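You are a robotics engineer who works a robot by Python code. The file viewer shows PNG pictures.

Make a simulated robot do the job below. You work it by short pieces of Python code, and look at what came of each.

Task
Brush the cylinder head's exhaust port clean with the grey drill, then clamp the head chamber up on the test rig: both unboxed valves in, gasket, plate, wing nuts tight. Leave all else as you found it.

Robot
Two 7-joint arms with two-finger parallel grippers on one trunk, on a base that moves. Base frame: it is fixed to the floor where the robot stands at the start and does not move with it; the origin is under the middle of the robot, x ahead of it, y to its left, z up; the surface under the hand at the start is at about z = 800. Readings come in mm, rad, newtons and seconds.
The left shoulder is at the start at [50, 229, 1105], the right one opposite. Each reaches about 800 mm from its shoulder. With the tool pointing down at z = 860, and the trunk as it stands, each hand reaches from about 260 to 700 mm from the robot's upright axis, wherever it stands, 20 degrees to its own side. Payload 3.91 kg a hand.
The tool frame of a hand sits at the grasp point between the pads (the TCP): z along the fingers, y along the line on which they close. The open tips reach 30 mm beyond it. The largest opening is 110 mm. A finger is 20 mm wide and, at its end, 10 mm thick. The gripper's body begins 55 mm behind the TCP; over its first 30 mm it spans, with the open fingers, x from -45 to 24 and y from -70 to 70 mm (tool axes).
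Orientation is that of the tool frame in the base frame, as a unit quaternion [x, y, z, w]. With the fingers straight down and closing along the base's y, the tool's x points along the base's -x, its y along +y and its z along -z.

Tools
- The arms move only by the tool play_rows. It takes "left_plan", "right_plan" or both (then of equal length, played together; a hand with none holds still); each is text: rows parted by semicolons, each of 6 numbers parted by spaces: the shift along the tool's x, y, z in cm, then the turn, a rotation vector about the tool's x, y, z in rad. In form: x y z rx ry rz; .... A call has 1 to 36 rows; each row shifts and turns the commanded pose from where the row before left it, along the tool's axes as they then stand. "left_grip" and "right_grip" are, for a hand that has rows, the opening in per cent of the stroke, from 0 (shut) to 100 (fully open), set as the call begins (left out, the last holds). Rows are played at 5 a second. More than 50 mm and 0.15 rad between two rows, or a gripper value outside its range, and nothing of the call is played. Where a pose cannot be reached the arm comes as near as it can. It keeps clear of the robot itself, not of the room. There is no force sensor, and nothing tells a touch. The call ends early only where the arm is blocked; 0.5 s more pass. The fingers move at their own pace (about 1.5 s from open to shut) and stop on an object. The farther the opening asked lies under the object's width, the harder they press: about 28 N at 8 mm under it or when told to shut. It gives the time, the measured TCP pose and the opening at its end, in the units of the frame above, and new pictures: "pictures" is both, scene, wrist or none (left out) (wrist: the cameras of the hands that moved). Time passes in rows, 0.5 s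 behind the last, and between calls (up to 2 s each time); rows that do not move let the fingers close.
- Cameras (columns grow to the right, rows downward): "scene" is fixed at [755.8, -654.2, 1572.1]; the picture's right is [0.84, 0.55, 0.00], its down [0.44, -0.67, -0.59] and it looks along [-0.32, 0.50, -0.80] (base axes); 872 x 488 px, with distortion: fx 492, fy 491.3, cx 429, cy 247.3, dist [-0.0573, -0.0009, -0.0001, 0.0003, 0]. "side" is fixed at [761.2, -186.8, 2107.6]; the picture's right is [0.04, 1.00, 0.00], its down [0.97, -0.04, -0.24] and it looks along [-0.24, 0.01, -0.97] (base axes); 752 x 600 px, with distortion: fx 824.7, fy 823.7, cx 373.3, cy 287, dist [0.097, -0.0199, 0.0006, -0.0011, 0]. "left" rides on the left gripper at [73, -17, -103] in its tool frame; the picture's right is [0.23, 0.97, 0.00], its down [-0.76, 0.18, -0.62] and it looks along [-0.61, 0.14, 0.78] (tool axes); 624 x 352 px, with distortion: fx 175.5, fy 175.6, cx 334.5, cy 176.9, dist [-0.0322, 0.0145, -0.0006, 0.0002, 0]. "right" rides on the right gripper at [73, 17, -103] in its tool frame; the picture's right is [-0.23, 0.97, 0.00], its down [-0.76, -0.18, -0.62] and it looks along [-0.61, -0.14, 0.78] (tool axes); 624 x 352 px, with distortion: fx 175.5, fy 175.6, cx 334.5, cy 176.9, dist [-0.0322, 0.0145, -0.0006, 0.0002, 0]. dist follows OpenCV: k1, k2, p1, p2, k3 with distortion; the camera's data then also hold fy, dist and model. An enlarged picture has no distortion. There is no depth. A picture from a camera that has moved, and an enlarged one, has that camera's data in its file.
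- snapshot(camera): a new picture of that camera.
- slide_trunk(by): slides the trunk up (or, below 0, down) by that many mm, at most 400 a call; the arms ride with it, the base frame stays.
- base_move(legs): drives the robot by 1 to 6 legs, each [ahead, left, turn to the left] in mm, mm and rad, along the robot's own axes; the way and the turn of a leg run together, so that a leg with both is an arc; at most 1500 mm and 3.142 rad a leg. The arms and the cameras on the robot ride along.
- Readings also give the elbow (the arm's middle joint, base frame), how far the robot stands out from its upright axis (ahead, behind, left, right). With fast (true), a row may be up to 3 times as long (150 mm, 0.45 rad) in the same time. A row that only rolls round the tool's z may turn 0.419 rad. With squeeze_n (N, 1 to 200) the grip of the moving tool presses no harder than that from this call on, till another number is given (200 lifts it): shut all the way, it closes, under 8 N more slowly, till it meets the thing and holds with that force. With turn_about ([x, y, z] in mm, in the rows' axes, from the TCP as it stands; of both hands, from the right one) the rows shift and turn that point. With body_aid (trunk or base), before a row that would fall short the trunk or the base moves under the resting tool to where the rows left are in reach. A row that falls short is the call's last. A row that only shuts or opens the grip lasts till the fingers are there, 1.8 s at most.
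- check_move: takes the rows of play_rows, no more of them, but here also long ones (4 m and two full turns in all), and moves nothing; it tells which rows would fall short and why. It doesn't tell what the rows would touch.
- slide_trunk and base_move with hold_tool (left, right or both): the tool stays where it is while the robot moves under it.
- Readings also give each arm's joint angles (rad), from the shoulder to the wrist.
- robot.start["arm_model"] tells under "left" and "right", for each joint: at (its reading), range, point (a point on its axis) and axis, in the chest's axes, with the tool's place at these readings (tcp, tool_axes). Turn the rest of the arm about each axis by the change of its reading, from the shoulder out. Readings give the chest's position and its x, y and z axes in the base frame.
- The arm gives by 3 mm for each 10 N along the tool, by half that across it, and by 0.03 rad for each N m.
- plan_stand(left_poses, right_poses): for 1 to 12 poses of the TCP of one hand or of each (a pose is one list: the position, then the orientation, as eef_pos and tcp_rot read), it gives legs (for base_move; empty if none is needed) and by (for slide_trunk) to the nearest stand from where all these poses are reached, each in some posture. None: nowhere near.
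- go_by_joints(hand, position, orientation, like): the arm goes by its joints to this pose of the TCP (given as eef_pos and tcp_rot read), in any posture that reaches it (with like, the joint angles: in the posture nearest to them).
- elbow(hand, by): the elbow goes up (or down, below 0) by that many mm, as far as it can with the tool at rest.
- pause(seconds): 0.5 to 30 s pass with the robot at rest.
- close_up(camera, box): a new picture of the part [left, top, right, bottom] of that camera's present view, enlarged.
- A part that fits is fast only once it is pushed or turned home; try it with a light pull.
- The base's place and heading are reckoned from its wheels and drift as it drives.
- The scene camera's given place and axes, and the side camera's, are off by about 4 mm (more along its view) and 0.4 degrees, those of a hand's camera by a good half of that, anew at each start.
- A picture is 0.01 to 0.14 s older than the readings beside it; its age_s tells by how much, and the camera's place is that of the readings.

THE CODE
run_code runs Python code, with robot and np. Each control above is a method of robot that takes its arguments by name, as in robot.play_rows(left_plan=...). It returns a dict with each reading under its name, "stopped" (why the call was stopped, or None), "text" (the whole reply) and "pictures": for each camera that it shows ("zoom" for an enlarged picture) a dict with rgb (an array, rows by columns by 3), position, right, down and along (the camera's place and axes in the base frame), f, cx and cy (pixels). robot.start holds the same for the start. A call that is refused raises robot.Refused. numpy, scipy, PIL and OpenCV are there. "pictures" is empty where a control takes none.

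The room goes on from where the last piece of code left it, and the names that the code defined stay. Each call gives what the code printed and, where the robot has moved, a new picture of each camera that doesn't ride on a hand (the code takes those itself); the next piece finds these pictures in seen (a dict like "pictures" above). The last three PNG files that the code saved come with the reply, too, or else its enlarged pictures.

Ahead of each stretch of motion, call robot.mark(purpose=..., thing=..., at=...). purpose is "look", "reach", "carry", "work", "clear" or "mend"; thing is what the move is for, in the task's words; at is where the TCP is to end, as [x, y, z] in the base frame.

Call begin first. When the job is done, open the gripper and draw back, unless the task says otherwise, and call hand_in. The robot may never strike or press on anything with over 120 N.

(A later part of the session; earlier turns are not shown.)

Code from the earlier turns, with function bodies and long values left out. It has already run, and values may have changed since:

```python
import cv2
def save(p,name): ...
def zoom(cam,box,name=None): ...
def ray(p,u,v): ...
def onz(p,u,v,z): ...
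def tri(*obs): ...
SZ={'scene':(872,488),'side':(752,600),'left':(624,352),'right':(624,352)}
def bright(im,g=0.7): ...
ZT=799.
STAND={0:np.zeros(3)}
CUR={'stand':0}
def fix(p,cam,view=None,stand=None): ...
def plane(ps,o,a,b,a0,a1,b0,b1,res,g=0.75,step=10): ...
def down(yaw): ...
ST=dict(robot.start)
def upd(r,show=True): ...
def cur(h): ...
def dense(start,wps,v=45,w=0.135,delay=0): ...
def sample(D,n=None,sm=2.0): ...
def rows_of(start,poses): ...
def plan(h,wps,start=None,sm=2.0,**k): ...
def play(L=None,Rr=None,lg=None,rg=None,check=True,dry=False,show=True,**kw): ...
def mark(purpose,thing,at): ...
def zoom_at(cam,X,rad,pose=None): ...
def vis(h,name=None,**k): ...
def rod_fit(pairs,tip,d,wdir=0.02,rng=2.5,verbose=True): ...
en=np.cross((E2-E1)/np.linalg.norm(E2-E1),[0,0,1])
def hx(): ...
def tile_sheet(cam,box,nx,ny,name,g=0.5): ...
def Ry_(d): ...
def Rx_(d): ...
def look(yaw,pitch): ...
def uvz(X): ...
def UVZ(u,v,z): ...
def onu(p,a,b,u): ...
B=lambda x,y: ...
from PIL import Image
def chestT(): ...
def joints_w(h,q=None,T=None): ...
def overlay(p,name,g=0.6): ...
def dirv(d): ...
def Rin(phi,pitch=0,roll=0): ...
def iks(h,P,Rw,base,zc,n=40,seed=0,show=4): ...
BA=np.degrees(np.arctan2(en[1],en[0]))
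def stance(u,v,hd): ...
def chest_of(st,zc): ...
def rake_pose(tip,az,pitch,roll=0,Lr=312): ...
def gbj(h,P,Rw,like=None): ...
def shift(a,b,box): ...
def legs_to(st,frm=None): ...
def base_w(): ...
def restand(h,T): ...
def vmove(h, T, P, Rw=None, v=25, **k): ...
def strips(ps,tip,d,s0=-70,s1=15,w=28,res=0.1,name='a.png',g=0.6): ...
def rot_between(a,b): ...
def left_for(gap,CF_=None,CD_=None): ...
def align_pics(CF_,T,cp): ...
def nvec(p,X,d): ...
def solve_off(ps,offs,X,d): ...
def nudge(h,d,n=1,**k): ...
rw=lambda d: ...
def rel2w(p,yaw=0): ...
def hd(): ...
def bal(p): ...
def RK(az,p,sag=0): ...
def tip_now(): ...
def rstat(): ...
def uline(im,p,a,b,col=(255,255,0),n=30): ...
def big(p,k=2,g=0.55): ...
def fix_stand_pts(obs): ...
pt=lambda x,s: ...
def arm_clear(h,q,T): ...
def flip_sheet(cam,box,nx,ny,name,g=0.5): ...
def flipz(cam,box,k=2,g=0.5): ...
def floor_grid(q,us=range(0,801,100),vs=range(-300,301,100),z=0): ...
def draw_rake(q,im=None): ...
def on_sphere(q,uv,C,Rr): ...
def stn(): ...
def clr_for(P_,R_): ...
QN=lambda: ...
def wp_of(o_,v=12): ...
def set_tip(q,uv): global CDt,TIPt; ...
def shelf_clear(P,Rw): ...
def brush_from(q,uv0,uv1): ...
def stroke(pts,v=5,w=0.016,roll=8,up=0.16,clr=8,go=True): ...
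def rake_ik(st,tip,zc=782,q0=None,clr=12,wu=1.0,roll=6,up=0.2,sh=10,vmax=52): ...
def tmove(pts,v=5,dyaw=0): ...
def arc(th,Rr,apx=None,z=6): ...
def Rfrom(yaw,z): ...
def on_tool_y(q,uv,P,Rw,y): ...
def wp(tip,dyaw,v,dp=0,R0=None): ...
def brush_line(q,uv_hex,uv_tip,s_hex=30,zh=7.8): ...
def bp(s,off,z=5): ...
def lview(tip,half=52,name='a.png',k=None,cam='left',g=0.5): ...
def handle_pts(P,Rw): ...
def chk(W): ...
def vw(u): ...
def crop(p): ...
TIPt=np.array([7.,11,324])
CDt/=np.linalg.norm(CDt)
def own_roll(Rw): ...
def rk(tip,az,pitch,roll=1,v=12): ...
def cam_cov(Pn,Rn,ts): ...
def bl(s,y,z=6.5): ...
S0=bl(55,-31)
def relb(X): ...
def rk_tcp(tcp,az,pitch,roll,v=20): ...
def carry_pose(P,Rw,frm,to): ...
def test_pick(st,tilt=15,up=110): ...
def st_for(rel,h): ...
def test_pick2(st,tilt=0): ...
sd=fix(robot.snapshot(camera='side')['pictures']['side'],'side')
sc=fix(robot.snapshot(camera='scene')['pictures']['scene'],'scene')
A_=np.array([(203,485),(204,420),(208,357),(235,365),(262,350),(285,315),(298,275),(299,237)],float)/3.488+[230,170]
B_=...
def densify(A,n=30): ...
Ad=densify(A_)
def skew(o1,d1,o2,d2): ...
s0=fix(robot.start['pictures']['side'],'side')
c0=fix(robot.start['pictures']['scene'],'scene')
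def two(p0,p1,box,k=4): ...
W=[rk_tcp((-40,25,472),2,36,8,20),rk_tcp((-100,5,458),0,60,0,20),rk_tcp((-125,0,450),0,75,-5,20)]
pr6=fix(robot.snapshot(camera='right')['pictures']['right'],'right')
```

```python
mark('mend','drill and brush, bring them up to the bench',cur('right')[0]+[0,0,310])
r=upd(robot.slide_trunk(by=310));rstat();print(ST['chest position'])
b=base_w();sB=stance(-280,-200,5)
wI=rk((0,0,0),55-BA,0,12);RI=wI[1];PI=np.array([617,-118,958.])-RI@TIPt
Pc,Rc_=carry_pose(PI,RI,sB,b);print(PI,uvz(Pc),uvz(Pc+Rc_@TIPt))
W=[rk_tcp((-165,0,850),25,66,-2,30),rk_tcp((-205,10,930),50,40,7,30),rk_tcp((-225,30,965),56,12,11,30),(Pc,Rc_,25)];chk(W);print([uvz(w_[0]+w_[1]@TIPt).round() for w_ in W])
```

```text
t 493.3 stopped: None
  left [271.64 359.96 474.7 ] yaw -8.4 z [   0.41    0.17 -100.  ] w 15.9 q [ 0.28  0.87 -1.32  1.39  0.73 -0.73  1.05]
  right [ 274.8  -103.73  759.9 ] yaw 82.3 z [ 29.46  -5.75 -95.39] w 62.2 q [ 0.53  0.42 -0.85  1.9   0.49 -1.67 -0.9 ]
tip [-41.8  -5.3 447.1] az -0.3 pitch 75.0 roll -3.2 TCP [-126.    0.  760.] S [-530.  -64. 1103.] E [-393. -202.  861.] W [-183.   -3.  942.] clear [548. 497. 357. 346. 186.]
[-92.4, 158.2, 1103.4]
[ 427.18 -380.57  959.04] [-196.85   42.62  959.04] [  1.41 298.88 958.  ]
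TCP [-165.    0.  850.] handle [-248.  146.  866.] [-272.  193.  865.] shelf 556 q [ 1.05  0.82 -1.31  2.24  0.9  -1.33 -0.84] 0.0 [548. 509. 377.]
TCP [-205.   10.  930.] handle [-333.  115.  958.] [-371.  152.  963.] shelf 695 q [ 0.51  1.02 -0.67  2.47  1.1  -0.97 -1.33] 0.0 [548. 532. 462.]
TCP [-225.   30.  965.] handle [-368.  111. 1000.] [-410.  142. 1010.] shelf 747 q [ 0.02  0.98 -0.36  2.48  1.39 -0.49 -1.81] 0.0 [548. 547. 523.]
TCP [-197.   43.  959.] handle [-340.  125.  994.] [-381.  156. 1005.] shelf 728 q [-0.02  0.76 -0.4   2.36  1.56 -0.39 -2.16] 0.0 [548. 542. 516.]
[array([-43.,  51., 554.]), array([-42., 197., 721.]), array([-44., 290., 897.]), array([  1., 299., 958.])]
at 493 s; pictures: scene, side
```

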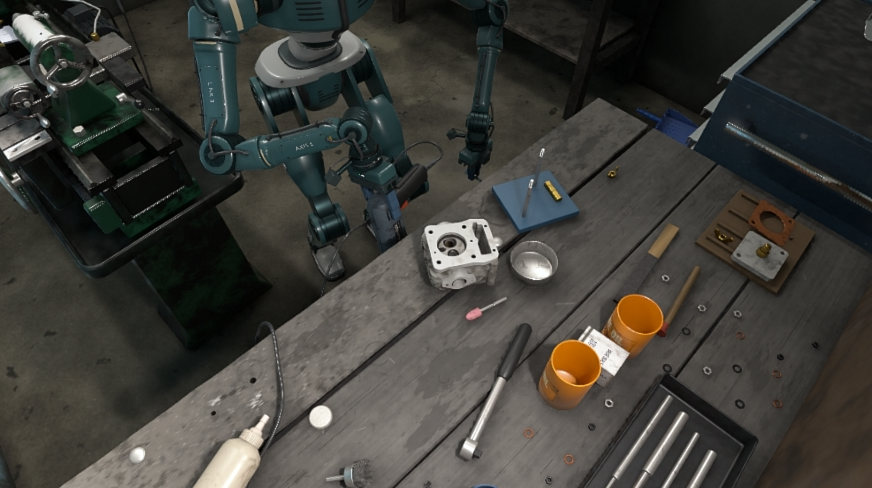

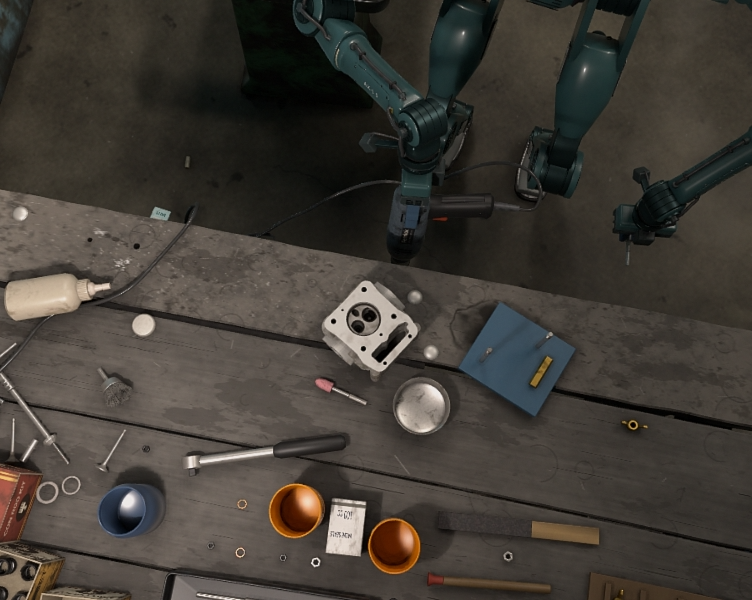

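```python
AXI=37.
RI=rk((0,0,0),AXI-BA,0,12)[1];PI=np.array([458,-377,962.])
Pc,Rc_=carry_pose(PI,RI,sB,b);print(uvz(Pc),uvz(Pc+Rc_@TIPt),'tip at B',PI+RI@TIPt)
W=[rk_tcp((-160,0,900),12,68,-2,36),rk_tcp((-185,10,1040),28,52,4,36),rk_tcp((-185,30,1060),35,30,9,30),rk_tcp((-172,40,1010),35,8,12,25),(Pc,Rc_,20)];chk(W);print([uvz(w_[0]+w_[1]@TIPt).round() for w_ in W])
PL,RL=cur('left')
PLt,RLt=carry_pose(np.array([560,90,1030.]),down(-60),sB,b);print(uvz(PLt))
Lr=plan('left',[(PL+[0,0,400]+40*en,RL,40),(PLt,RLt,36)],w=0.1)
Rr_=plan('right',W,w=0.08);print(len(Lr),len(Rr_))
mark('mend','drill and brush, bring them up to the bench',Pc)
r=play(Lr,Rr_);rstat()
```

```text
[-165.93   45.18  962.  ] [101.82 227.63 960.96] tip at B [ 719.67 -185.94  960.96]
TCP [-160.    0.  900.] handle [-207.  161.  916.] [-220.  212.  916.] shelf 597 q [ 1.21  0.75 -1.3   2.25  1.01 -1.53 -0.56] 0.0 [548. 505. 365.]
TCP [-185.   10. 1040.] handle [-266.  156. 1063.] [-288.  204. 1065.] shelf 761 q [ 1.57  0.92 -1.21  2.43  1.31 -1.34 -0.62] 0.0 [548. 524. 441.]
TCP [-185.   30. 1060.] handle [-283.  163. 1093.] [-310.  208. 1100.] shelf 837 q [ 0.57 -0.06 -0.13  2.51  0.65 -2.01 -1.42] 13.6 [548. 482. 308.]
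TCP [-172.   40. 1010.] handle [-278.  165. 1047.] [-306.  209. 1058.] shelf 791 q [-0.02 -0.15 -0.09  2.51  0.71 -1.27 -1.88] 9.7 [548. 521. 467.]
TCP [-166.   45.  962.] handle [-276.  167.  997.] [-306.  210. 1008.] shelf 735 q [ 0.1   0.74 -0.64  2.41  0.02 -0.36 -0.74] 0.0 [548. 534. 489.]
[array([-40.,  20., 600.]), array([ -7.,  99., 785.]), array([ 47., 187., 897.]), array([ 93., 220., 964.]), array([102., 228., 961.])]
[ -48.8   508.62 1030.  ]
24 23
24 rows; check: right hand would fall short: row 13, 14, 15, 16, 17, 18, 19, 20, 21, 22, 23 (row 13: joint 4 at its end (1 is at the shoulder); short by 4.0 mm and 0.052 rad; another posture of the arm reaches the last pose; with body_aid the robot looks for a place from which the rows are in reach)
tip [-41.8  -5.3 447.1] az -0.3 pitch 75.0 roll -3.2 TCP [-126.    0.  760.] S [-530.  -64. 1103.] E [-393. -202.  861.] W [-183.   -3.  942.] clear [548. 497. 357. 346. 186.]
at 494 s; pictures: scene, side
```

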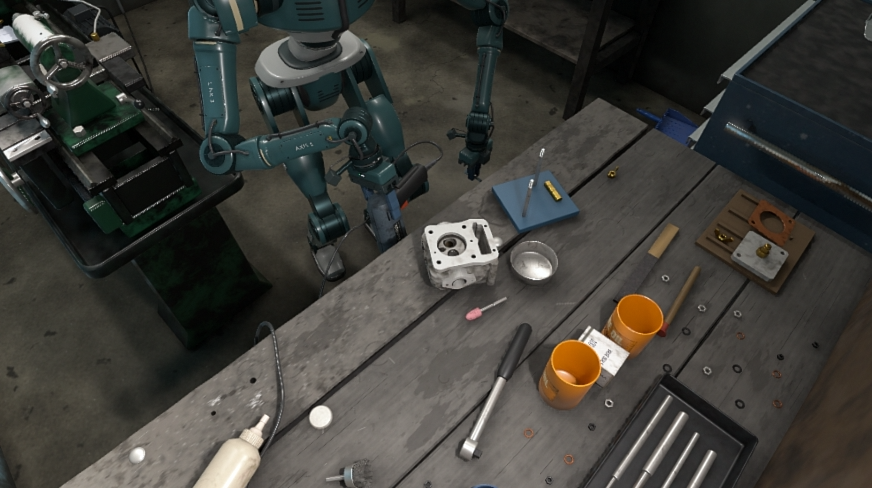

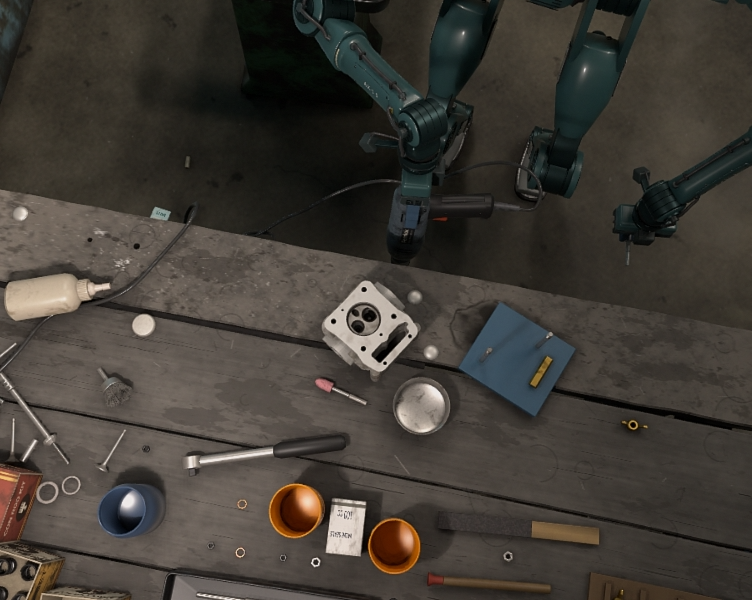

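```python
W=[rk_tcp((-128,-30,820),40,70,-2,36),rk_tcp((-130,-60,900),75,50,4,36),rk_tcp((-132,-70,975),74,20,10,30),rk_tcp((-142,-20,990),55,2,12,30),(Pc,Rc_,25)];print([uvz(w_[0]+w_[1]@TIPt).round() for w_ in W])
ps=sample(dense(cur('right'),W,w=0.1));tt=np.array([uvz(p+r_@TIPt) for p,r_ in ps]);print(tt[(tt[:,2]>640)&(tt[:,2]<940)].round())
Rr_=rows_of(cur('right'),ps);print(len(Lr),len(Rr_))
ok=tt[(tt[:,2]>660)&(tt[:,2]<850),0].max()<-28
mark('mend','drill and brush, bring them up to the bench',Pc)
if ok: r=play(Lr,Rr_);rstat()
```

```text
[array([-40.,  38., 516.]), array([-71., 140., 652.]), array([-43., 221., 863.]), array([ 48., 242., 978.]), array([102., 228., 961.])]
[[-67. 139. 650.]
 [-67. 157. 681.]
 [-62. 175. 717.]
 [-57. 191. 755.]
 [-52. 205. 795.]
 [-46. 215. 835.]
 [-34. 225. 869.]
 [-16. 234. 895.]
 [  4. 240. 920.]]
24 29
t 500.0 stopped: None
  left [ 462.6   372.84 1029.6 ] yaw -74.8 z [   0.44   -0.08 -100.  ] w 15.9 q [ 1.38  1.22 -0.96  1.69  1.55 -2.   -0.46]
  right [247.12 -53.53 957.8 ] yaw 14.8 z [92.52 37.84  2.85] w 62.6 q [-0.16  0.32 -0.29  2.4   0.81 -0.59 -1.79]
tip [103.  225.9 951.5] az 35.3 pitch 0.9 roll 12.3 TCP [-164.   43.  958.] S [-530.  -64. 1106.] E [-572. -149.  810.] W [-320.  -67.  952.] clear [550. 541. 529. 521. 310.]
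at 500 s; pictures: scene, side
```

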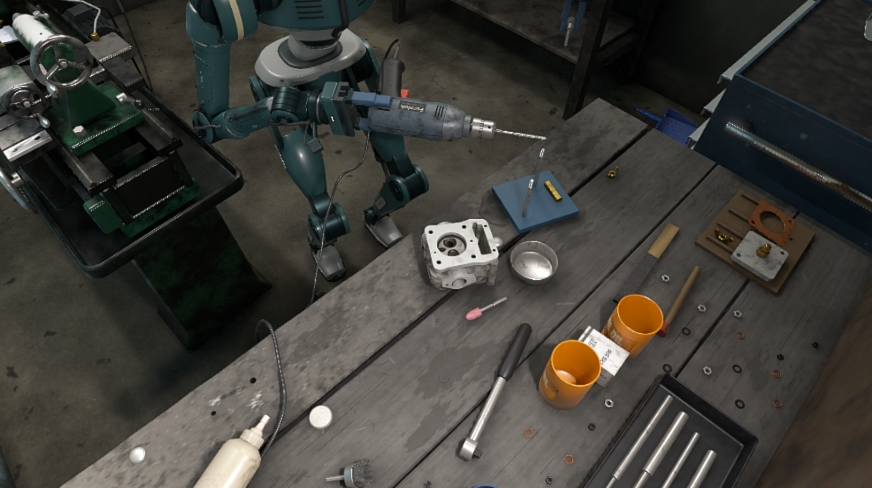

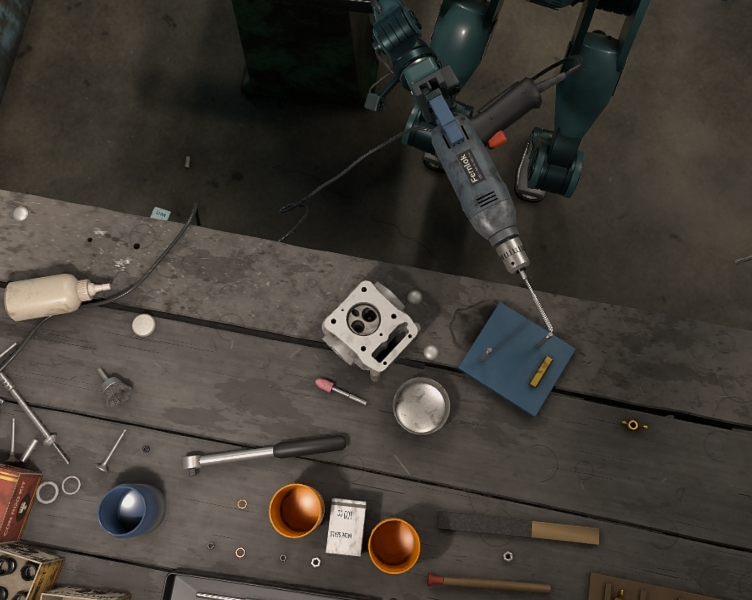

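```python
s1=stance(-310,20,-2);l1=legs_to(s1,base_w());l2=legs_to(sB,s1);print(l1,l2)
mark('mend','drill and brush, bring them to the bench',PI)
r=upd(robot.base_move(legs=[l1,l2]));rstat();print(r['text'][-40:])
b=base_w();print(uvz([b[0],b[1],0]),np.degrees(b[2])-BA)
print(STAND.keys(),CUR)
```

```text
[244.26344937229132, -126.00358492793129, 0.13596484365033157] [24.245867473588266, -220.84724523539134, 0.12217304763960307]
t 504.5 stopped: None
  left [ 560.71   88.69 1029.7 ] yaw -59.9 z [   0.1     0.17 -100.  ] w 15.9 q [ 1.38  1.22 -0.97  1.69  1.55 -2.   -0.46]
  right [ 461.29 -378.87  957.  ] yaw 25.5 z [80.03 59.81  4.33] w 62.6 q [-0.17  0.31 -0.3   2.39  0.81 -0.56 -1.81]
tip [330.   18.  955.5] az 49.8 pitch 0.1 roll 12.2 TCP [ 117. -226.  957.] S [-207. -423. 1107.] E [-230. -515.  811.] W [  -5. -370.  950.] clear [309. 262. 189. 178.  85.]
7, 0.9902, -0.0002], [0.0013, 0.0, 1.0]]
[-277.33 -199.84    0.  ] 5.095823982825491
dict_keys([0, 1, 2, 3]) {'stand': 3}
at 505 s; pictures: scene, side
```

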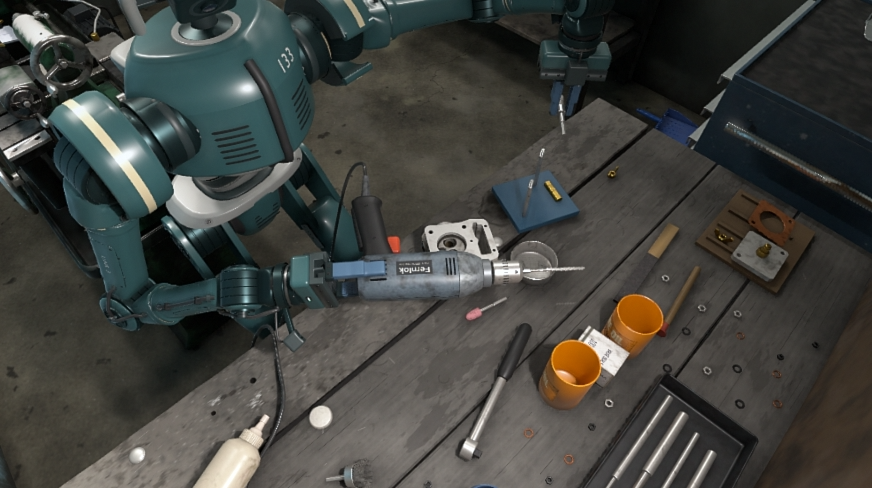

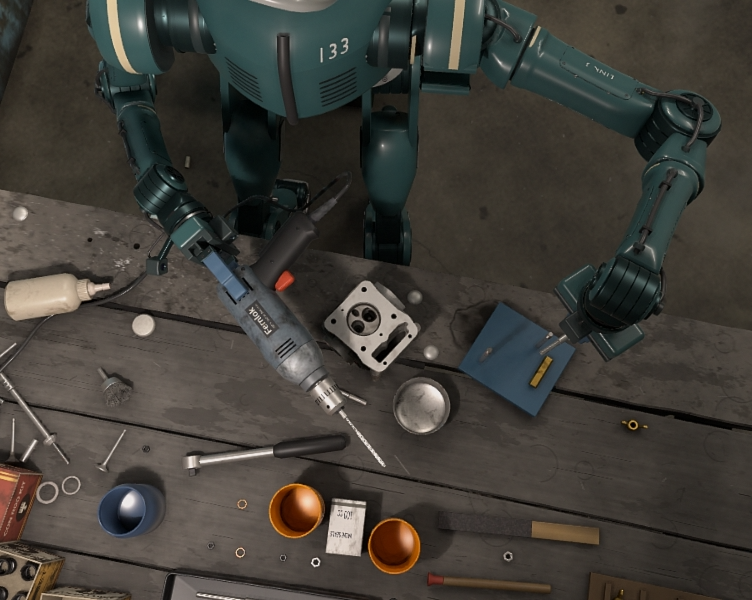

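```python
import inspect
STAND[4]=STAND[3].copy();CUR['stand']=4
try:
    T,cp=vis('left')
except Exception as ex: print('err',ex)
ps=robot.snapshot(camera='side')['pictures']['side'];pc=robot.snapshot(camera='scene')['pictures']['scene'];pl=robot.snapshot(camera='left')['pictures']['left']
Image.fromarray(big(ps,2,0.7)['rgb']).save('a.png');Image.fromarray(big(pc,2,0.7)['rgb']).save('b.png');Image.fromarray(big(pl,2,0.7)['rgb']).save('c.png')
```

```text
left inliers 142 of 146 med 0.11 dpos [-7.38  7.64  0.27] drot mrad [-0.05 -0.78 13.74]
 tool by vision [ 554.25   96.55 1029.62] reading [ 560.71   88.69 1029.7 ] z [   0.25    0.14 -100.  ]
at 505 s; pictures: a.png, b.png, c.png
```

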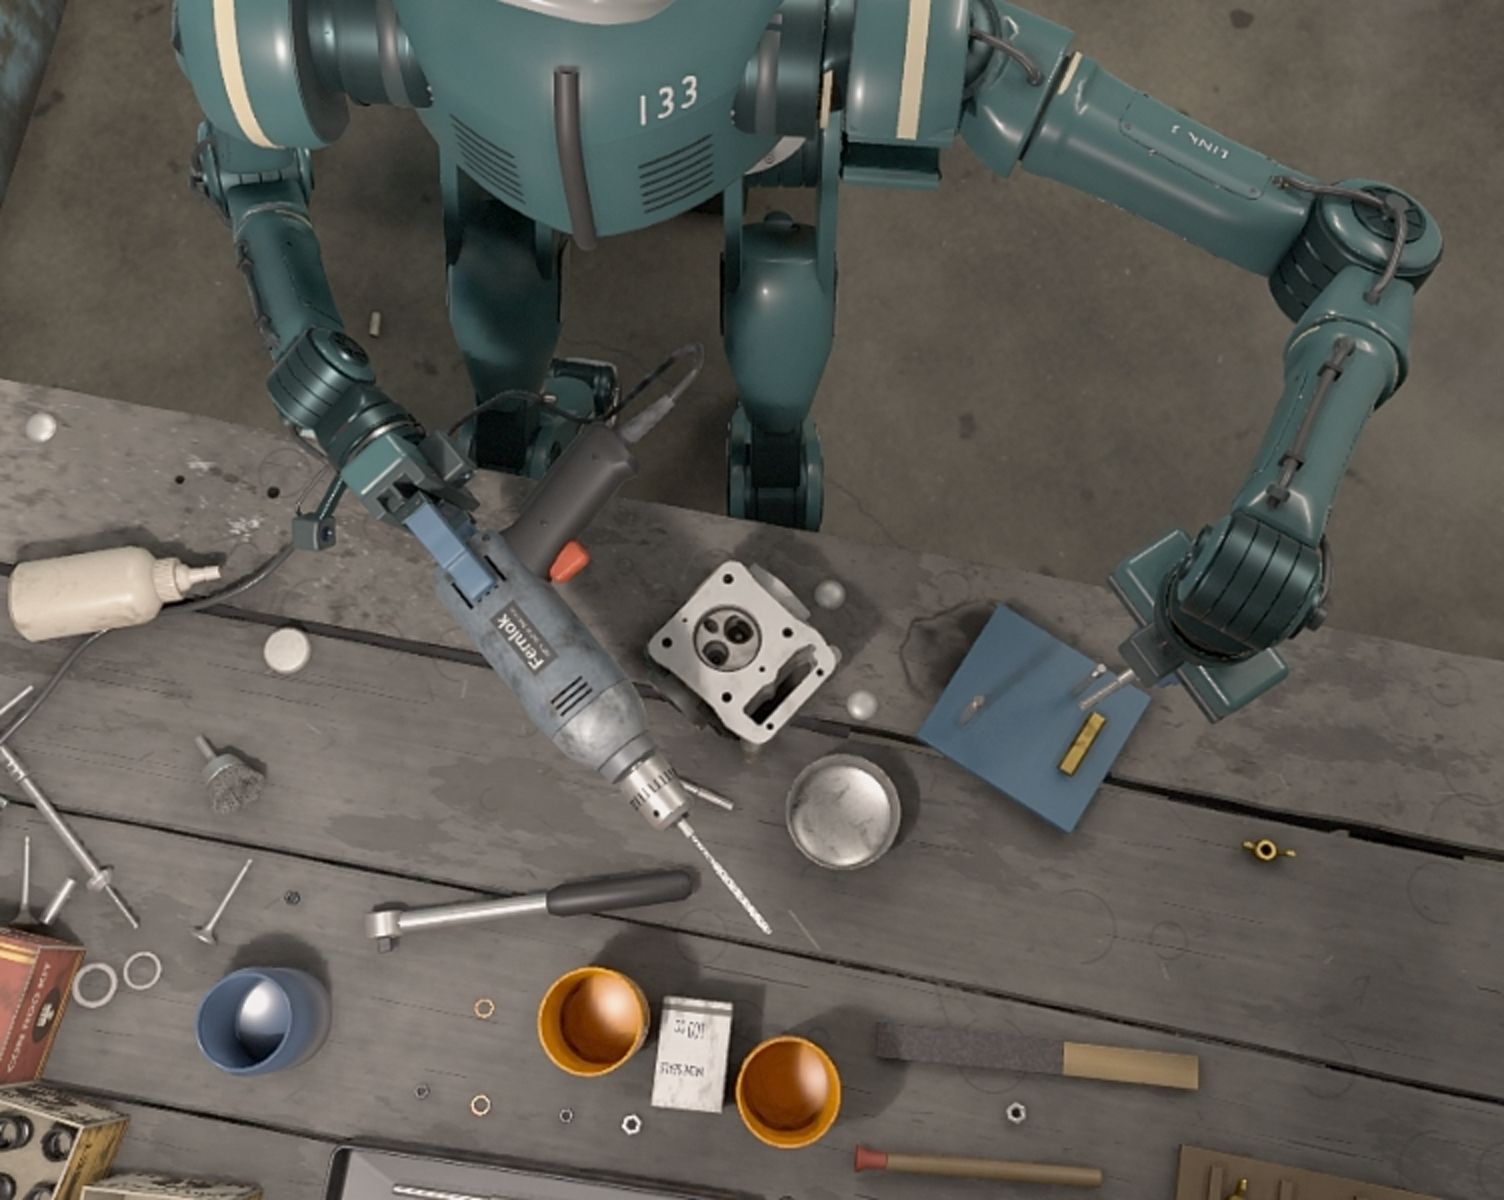

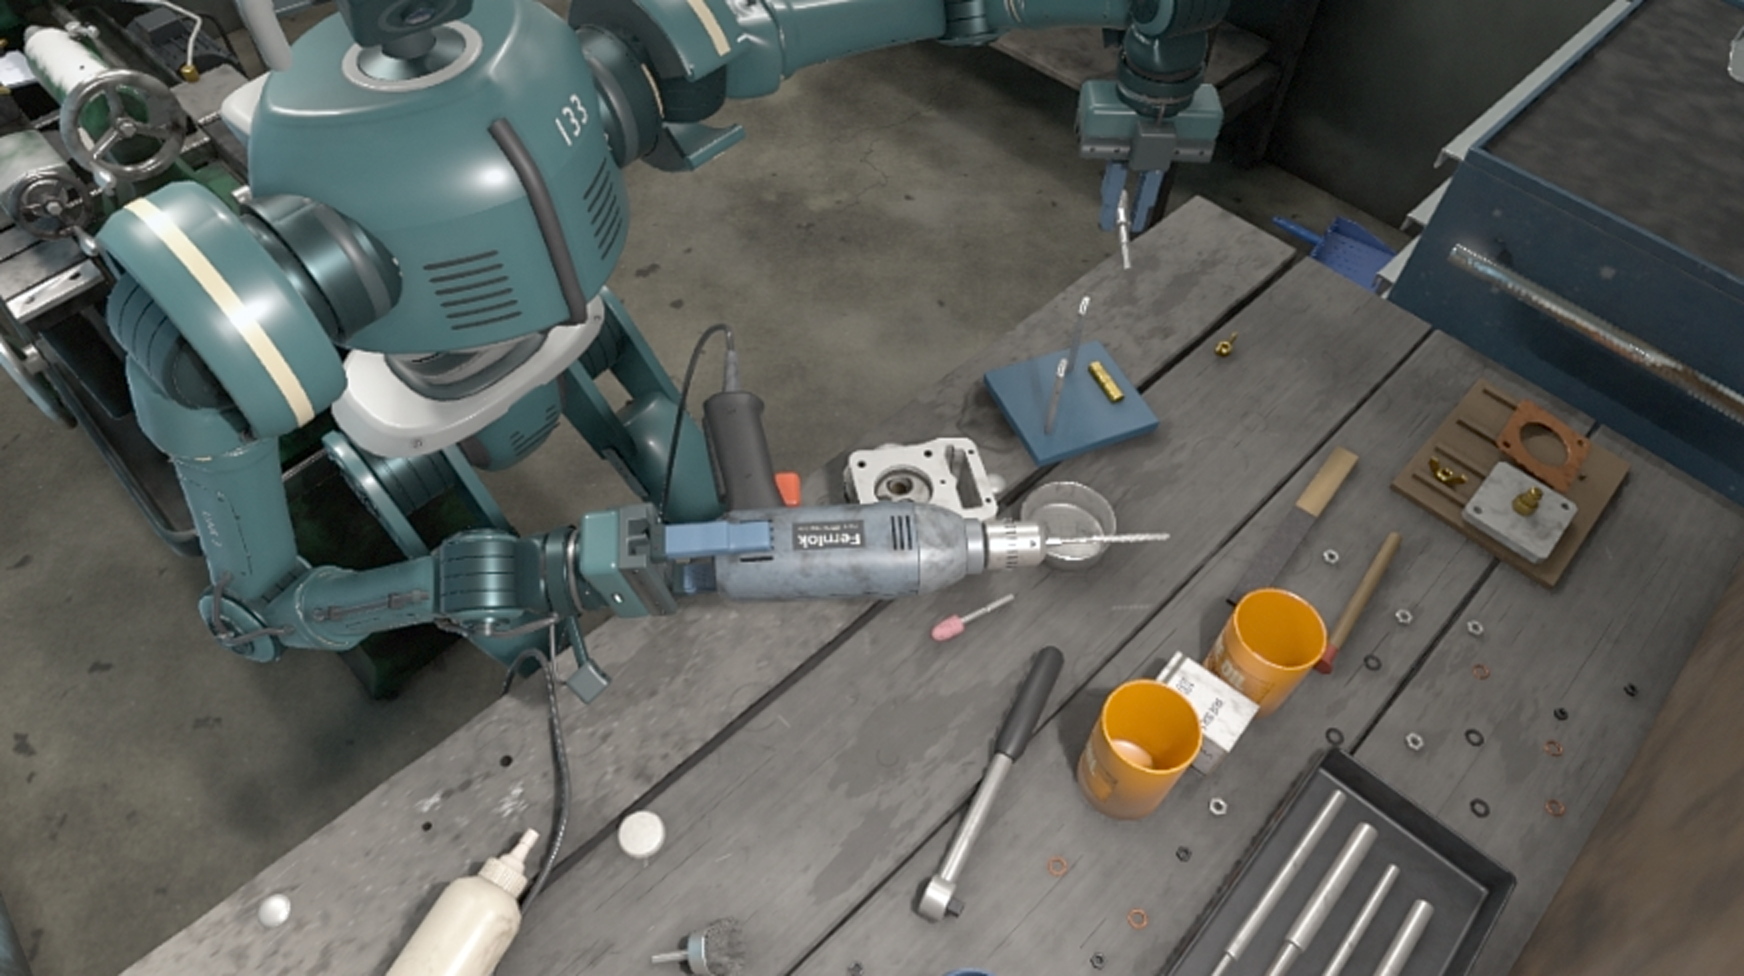

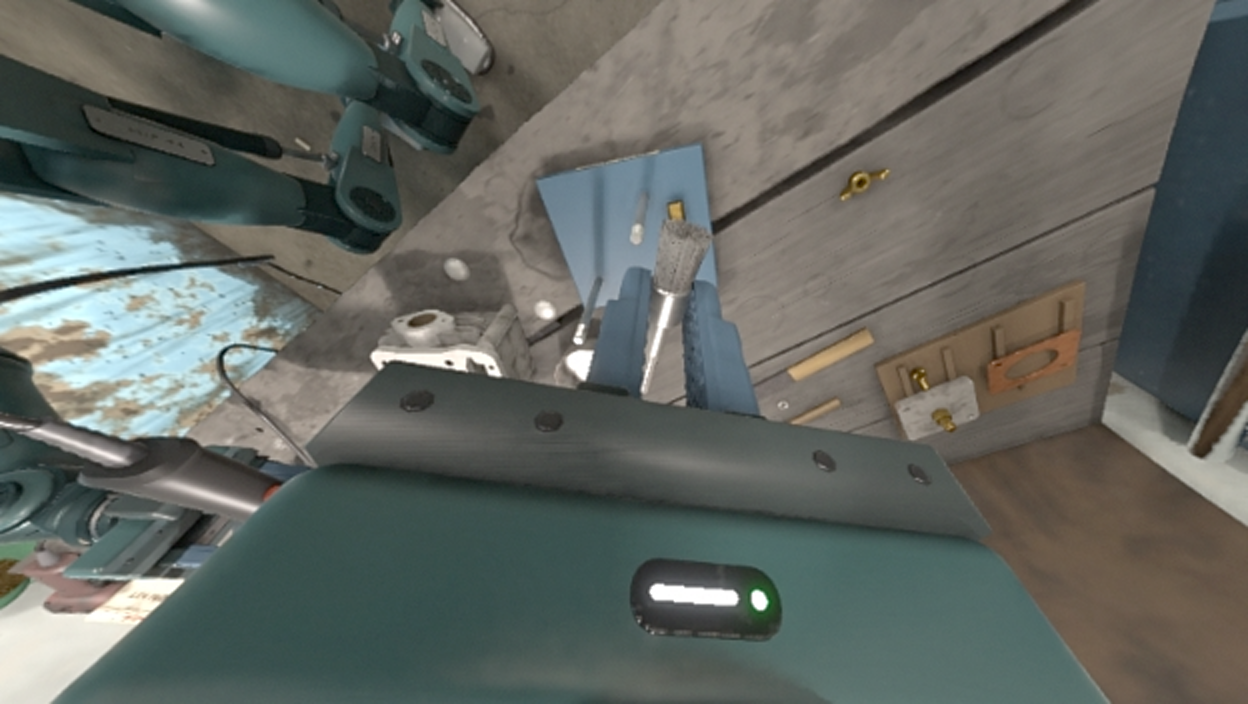

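```python
restand('left',T)
TL=cur('left');print(TL[0]); print('ZT',ZT)
Xb=TL[0]+TL[1]@[-15,0,22]
pa=zoom_at('side',Xb,60);pb=zoom_at('scene',Xb,60);pl=zoom_at('left',Xb,45,cp)
save(pa,'a.png');save(pb,'b.png');save(pl,'c.png')
print(pa['rgb'].shape,pb['rgb'].shape,pl['rgb'].shape)
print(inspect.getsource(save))
```

```text
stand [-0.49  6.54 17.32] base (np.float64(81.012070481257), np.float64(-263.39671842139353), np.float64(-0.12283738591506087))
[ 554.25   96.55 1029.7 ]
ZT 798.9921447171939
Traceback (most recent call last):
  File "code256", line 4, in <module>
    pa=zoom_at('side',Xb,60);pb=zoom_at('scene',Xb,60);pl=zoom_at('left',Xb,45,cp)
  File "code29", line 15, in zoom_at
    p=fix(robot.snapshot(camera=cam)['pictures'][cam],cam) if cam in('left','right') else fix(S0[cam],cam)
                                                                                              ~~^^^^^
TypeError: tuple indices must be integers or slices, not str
at 505 s; pictures: none, as the robot has not moved
```

```python
print(S0)
S0={k:robot.start['pictures'][k] for k in('side','scene')}
print(SZ)
pa=zoom_at('side',Xb,60);pb=zoom_at('scene',Xb,60);pl=zoom_at('left',Xb,45,cp)
save(pa,'a.png');save(pb,'b.png');save(pl,'c.png')
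print(pa['rgb'].shape,pb['rgb'].shape,pl['rgb'].shape)
```

```text
(np.float64(375.975742958242), np.float64(-130.22222325322463), 6.5)
{'scene': (872, 488), 'side': (752, 600), 'left': (624, 352), 'right': (624, 352)}
(599, 752, 3) (487, 872, 3) (350, 624, 3)
at 505 s; pictures: a.png, b.png, c.png
```

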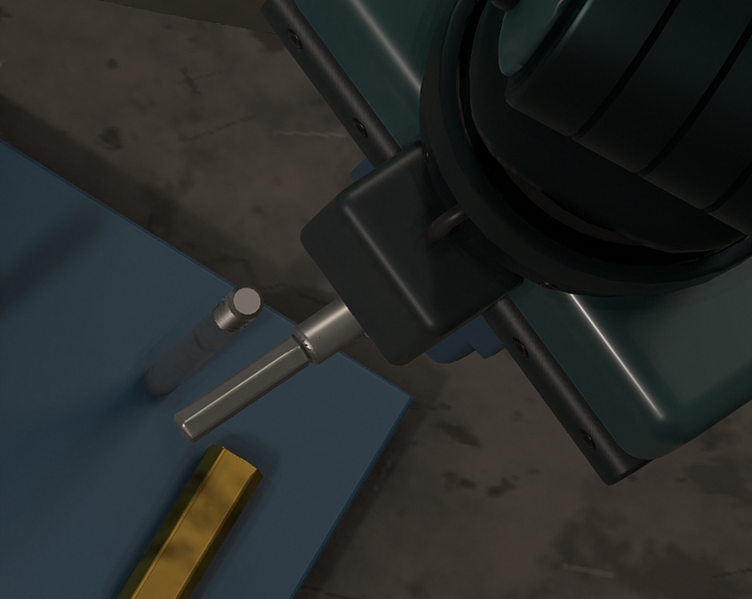

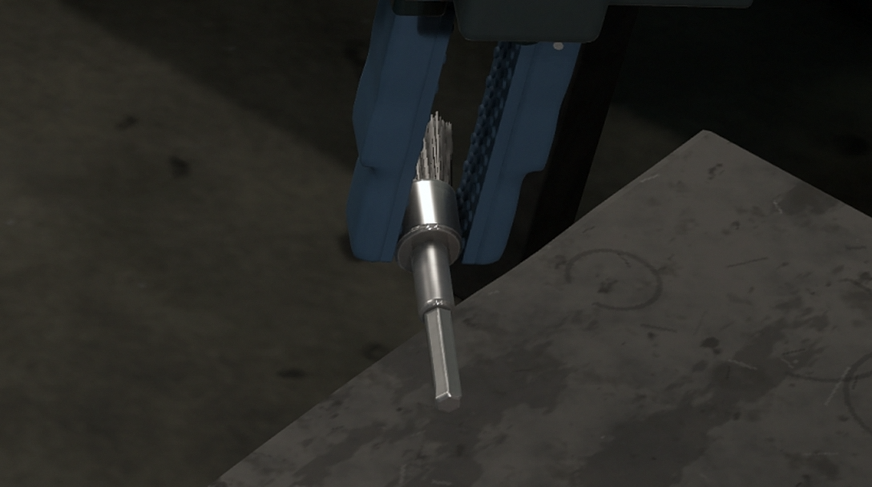

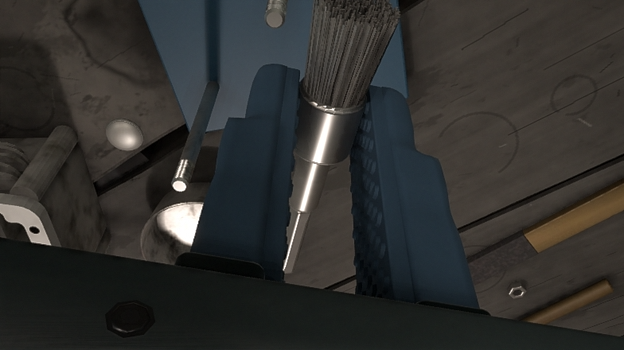

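```python
E1,e=tri((pa,187,428),(pb,449,401),(pl,287,271));print(E1,e)
E2,e=tri((pa,304,348),(pb,436,305),(pl,304,210));print(E2,e)
d=(E2-E1)/np.linalg.norm(E2-E1);print('len',np.linalg.norm(E2-E1),'in tool',TL[1].T@(E1-TL[0]),TL[1].T@d)
BRt=(TL[1].T@(E1-TL[0]),TL[1].T@d)
TRr=cur('right');print(TRr[0],TRr[1][:,2])
tipw=TRr[0]+TRr[1]@TIPt;print('tip nominal',tipw)
Xc=tipw-TRr[1]@CDt*55
qa=zoom_at('side',Xc,80);qb=zoom_at('scene',Xc,80)
save(big(qa,1.5,0.8),'a.png');save(big(qb,1.5,0.8),'b.png')
```

```text
[585.95  44.67 996.97] [0.69, 0.81, 0.82]
[ 570.56   69.58 1001.75] [0.25, 0.85, 0.75]
len 29.672531683061234 in tool [-60.83   0.51  32.67] [ 0.99 -0.01 -0.16]
[ 461.26 -372.33  957.  ] [0.79 0.61 0.04]
tip nominal [ 720.6  -178.13  955.54]
at 505 s; pictures: a.png, b.png
```

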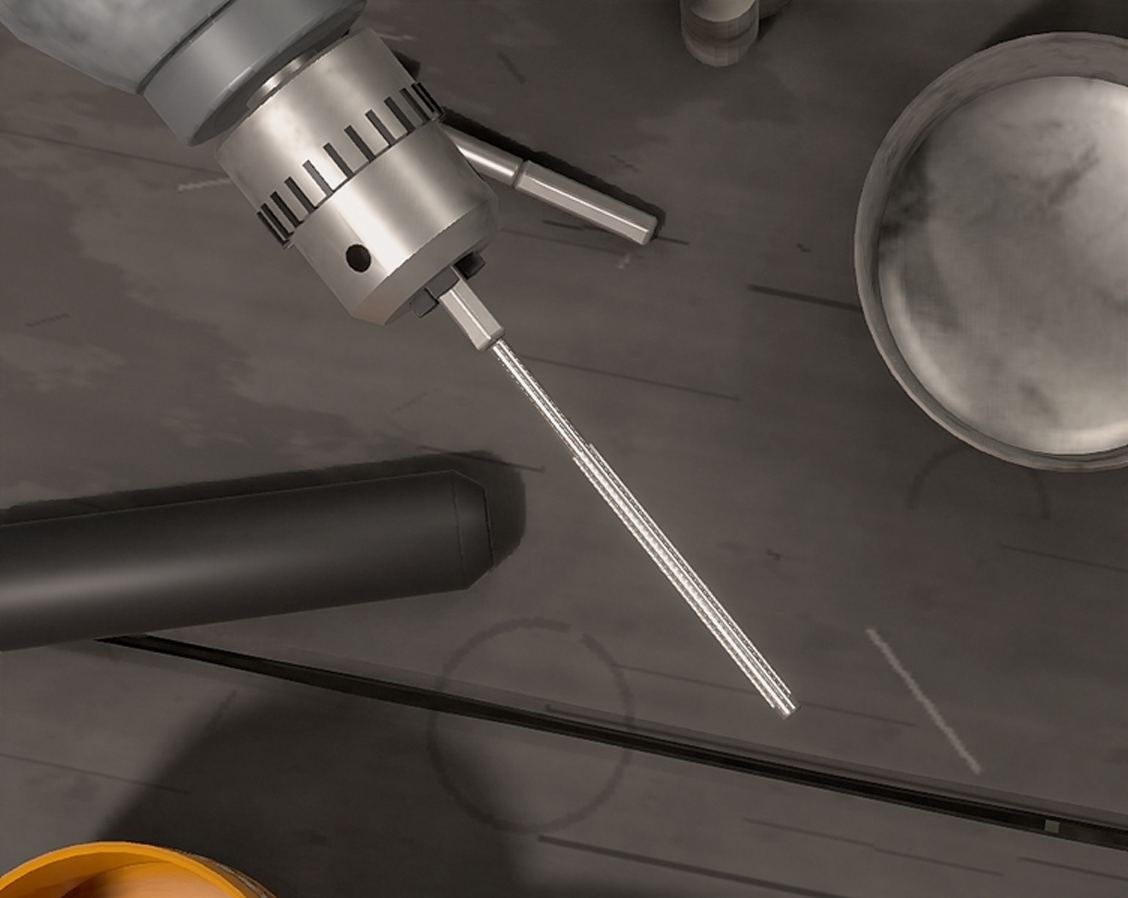

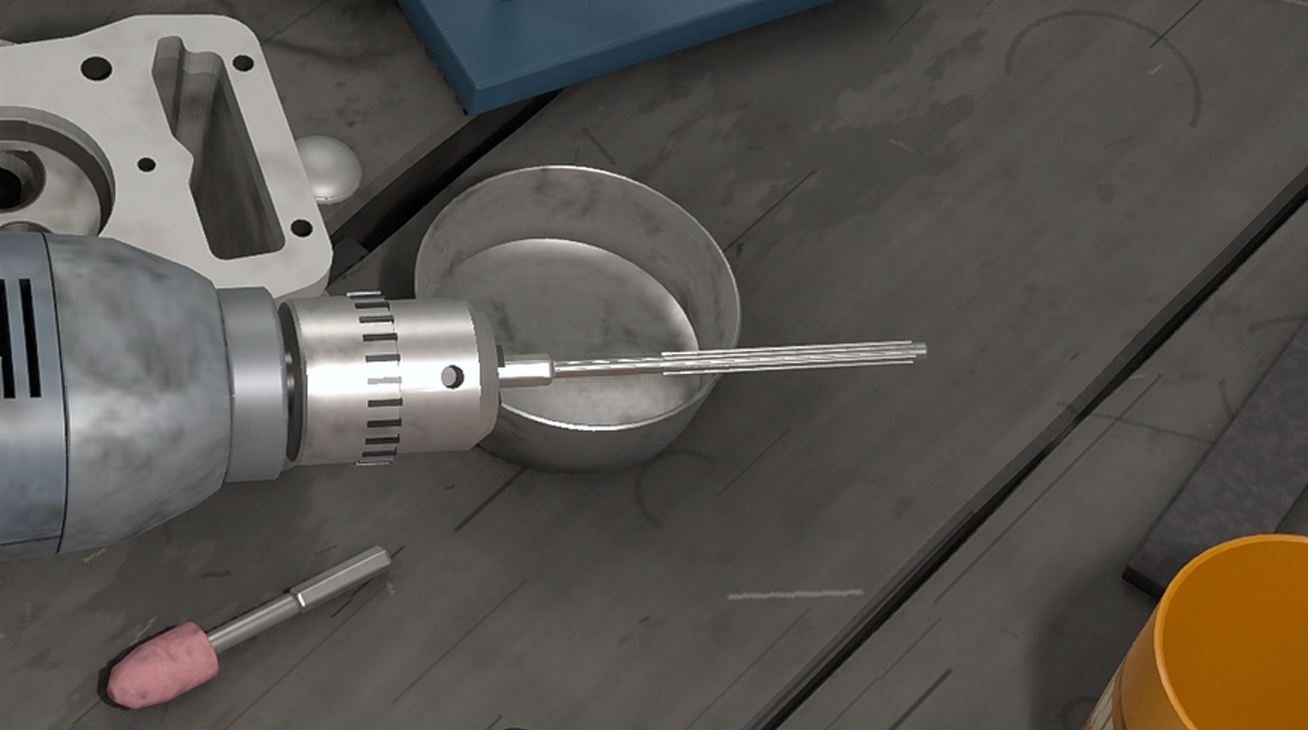

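```python
qa2,qb2=big(qa,1.5,0.8),big(qb,1.5,0.8)
Xt,e=tri((qa2,790,712),(qb2,928,350));print(Xt,e)
Xh,e=tri((qa2,490,343),(qb2,553,370));print(Xh,e)
d=(Xt-Xh)/np.linalg.norm(Xt-Xh);print(np.linalg.norm(Xt-Xh),d,np.degrees(np.arctan2(d[1],d[0])),np.degrees(np.arcsin(d[2])))
RT,RD_=rod_fit([(qa,[(-90,-87,6.6),(-80,-65,3.6),(-55,-35,5.3),(-30,-8,5.3)]),(qb,[(-96,-87,6.6),(-80,-65,3.6),(-55,-35,5.3),(-30,-8,5.3)])],Xt,d)
print(RT,RD_,np.degrees(np.arctan2(RD_[1],RD_[0])),np.degrees(np.arcsin(RD_[2])))
print('in tool',TRr[1].T@(RT-TRr[0]),TRr[1].T@RD_)
pz=[zoom_at('side',[700,-40,ZT],150)]
Image.fromarray(plane(pz,[0,0,ZT],[1,0,0],[0,1,0],570,830,-200,130,0.3,g=0.6,step=20)).save('a.png')
p0=fix(s0,'side') if isinstance(s0,dict) else None
Image.fromarray(plane([p0],[0,0,ZT],[1,0,0],[0,1,0],570,830,-200,130,0.3,g=0.6,step=20)).save('b.png')
print(ST['left_joint angles'],[j['range'] for j in robot.start['arm_model']['left']['joints']] if 'joints' in robot.start['arm_model']['left'] else robot.start['arm_model']['left'].keys())
```

```text
[ 725.51 -173.05  954.39] [0.41, 0.41]
[ 658.3  -224.29  955.04] [0.31, 0.31]
84.51987128891936 [ 0.8   0.61 -0.01] 37.32510238704763 -0.4409275095092474
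  seg -88.5 off 0.65 w 6.10 [-0.61  0.8   0.03]
  seg -72.5 off 0.80 w 3.10 [-0.61  0.8   0.03]
  seg -45.0 off 0.80 w 4.80 [-0.61  0.8   0.03]
  seg -19.0 off 0.35 w 4.80 [-0.61  0.8   0.03]
  seg -91.5 off -0.55 w 6.10 [-0.5   0.67  0.55]
  seg -72.5 off -0.17 w 3.65 [-0.5   0.67  0.55]
  seg -45.0 off -0.03 w 4.85 [-0.5   0.67  0.55]
  seg -19.0 off -0.22 w 4.95 [-0.5   0.67  0.55]
  resid [ 0.13 -0.09 -0.2   0.15  0.17 -0.13 -0.17  0.13  0.02  0.07]
[ 725.23 -172.69  953.69] [0.8  0.6  0.01] 37.074240918164705 0.3655389116763525
in tool [  6.34  16.68 330.5 ] [0.02 0.03 1.  ]
[1.382, 1.222, -0.967, 1.689, 1.552, -2.0, -0.464] dict_keys(['at', 'range', 'point', 'axis', 'slides', 'tcp', 'tool_axes'])
at 505 s; pictures: a.png, b.png
```

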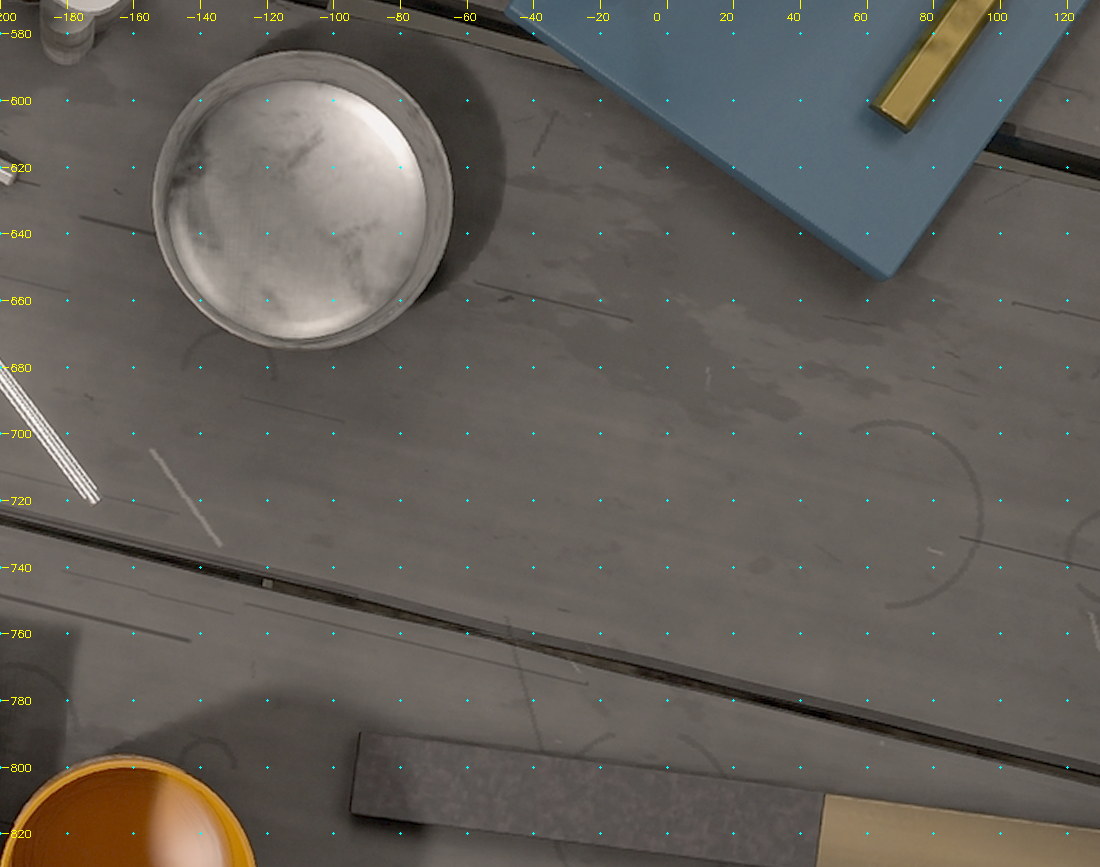

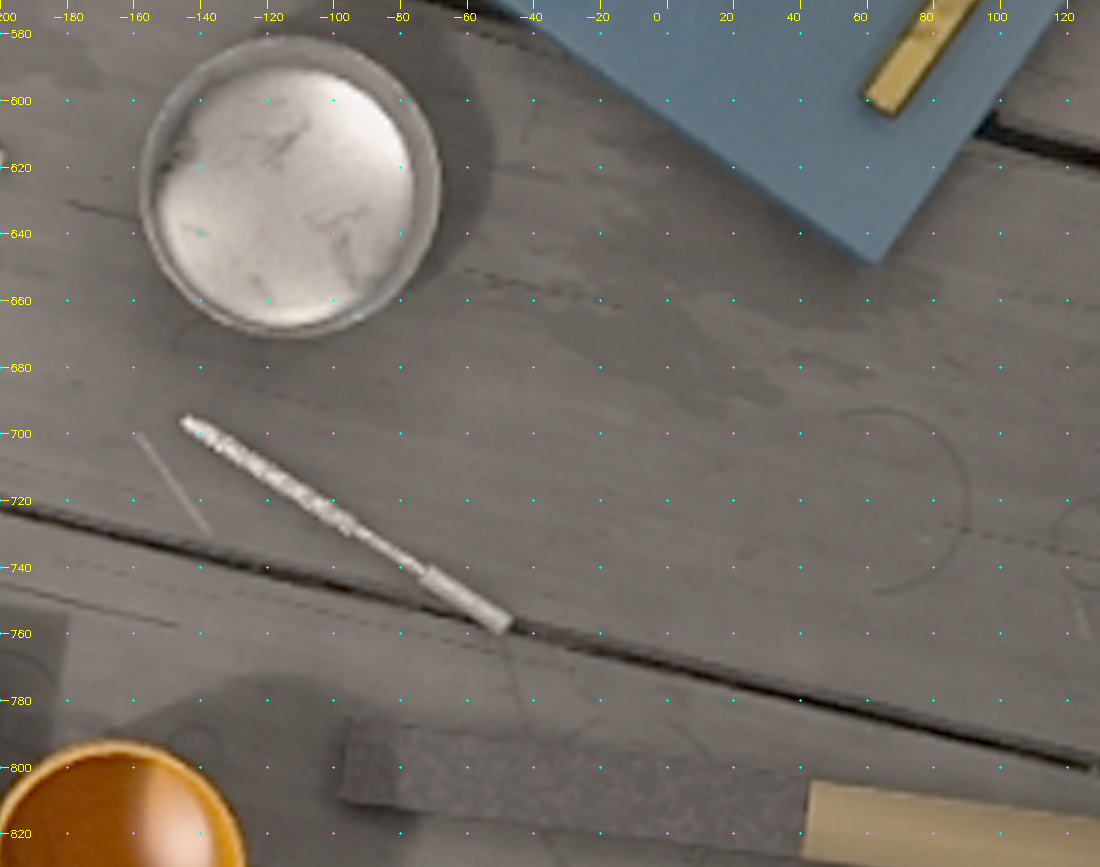

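```python
print(robot.start['arm_model']['left']['range'])
PB=np.array([704,22,ZT+32.8]);RB=look(-125,3.7)
E=PB+RB@BRt[0];print('shank end',E,'cup',E+RB@BRt[1]*52)
L=plan('left',[([660,40,985],down(-110),45),(PB+[0,0,60],RB,40),(PB+[0,0,10],RB,20),(PB,RB,5)])
print(len(L))
mark('mend','brush',PB)
r=play(L)
T,cp=vis('left')
pl=zoom_at('left',PB+RB@[-10,0,25],55,cp);save(big(pl,2,0.7),'a.png')
pb=zoom_at('scene',PB+RB@[-15,0,25],60);save(big(pb,1.5,0.7),'b.png')
```

```text
[[-1.15192, 2.96706], [-0.40143, 2.56563], [-2.56563, 2.56563], [0.03491, 2.51327], [-2.86234, 2.86234], [-2.00713, 2.00713], [-3.00197, 3.00197]]
shank end [668.39 -29.74 803.12] cup [697.49  13.05 808.12]
16
t 508.1 stopped: None
  left [704.38  21.04 834.7 ] yaw -125.1 z [ -3.9   -5.01 -99.8 ] w 15.9 q [ 1.26  0.67 -1.22  0.9   1.35 -1.56 -1.87]
  right [ 460.16 -372.35  953.9 ] yaw 26.6 z [79.27 60.83  4.13] w 62.6 q [-0.17  0.32 -0.3   2.38  0.83 -0.55 -1.83]
left inliers 9 of 12 med 0.11 dpos [-0.34  1.54  0.1 ] drot mrad [ 3.05 -1.98  6.38]
 tool by vision [705.4   22.22 834.86] reading [704.38  21.04 834.7 ] z [ -3.73  -5.05 -99.8 ]
at 508 s; pictures: scene, side, a.png, b.png
```

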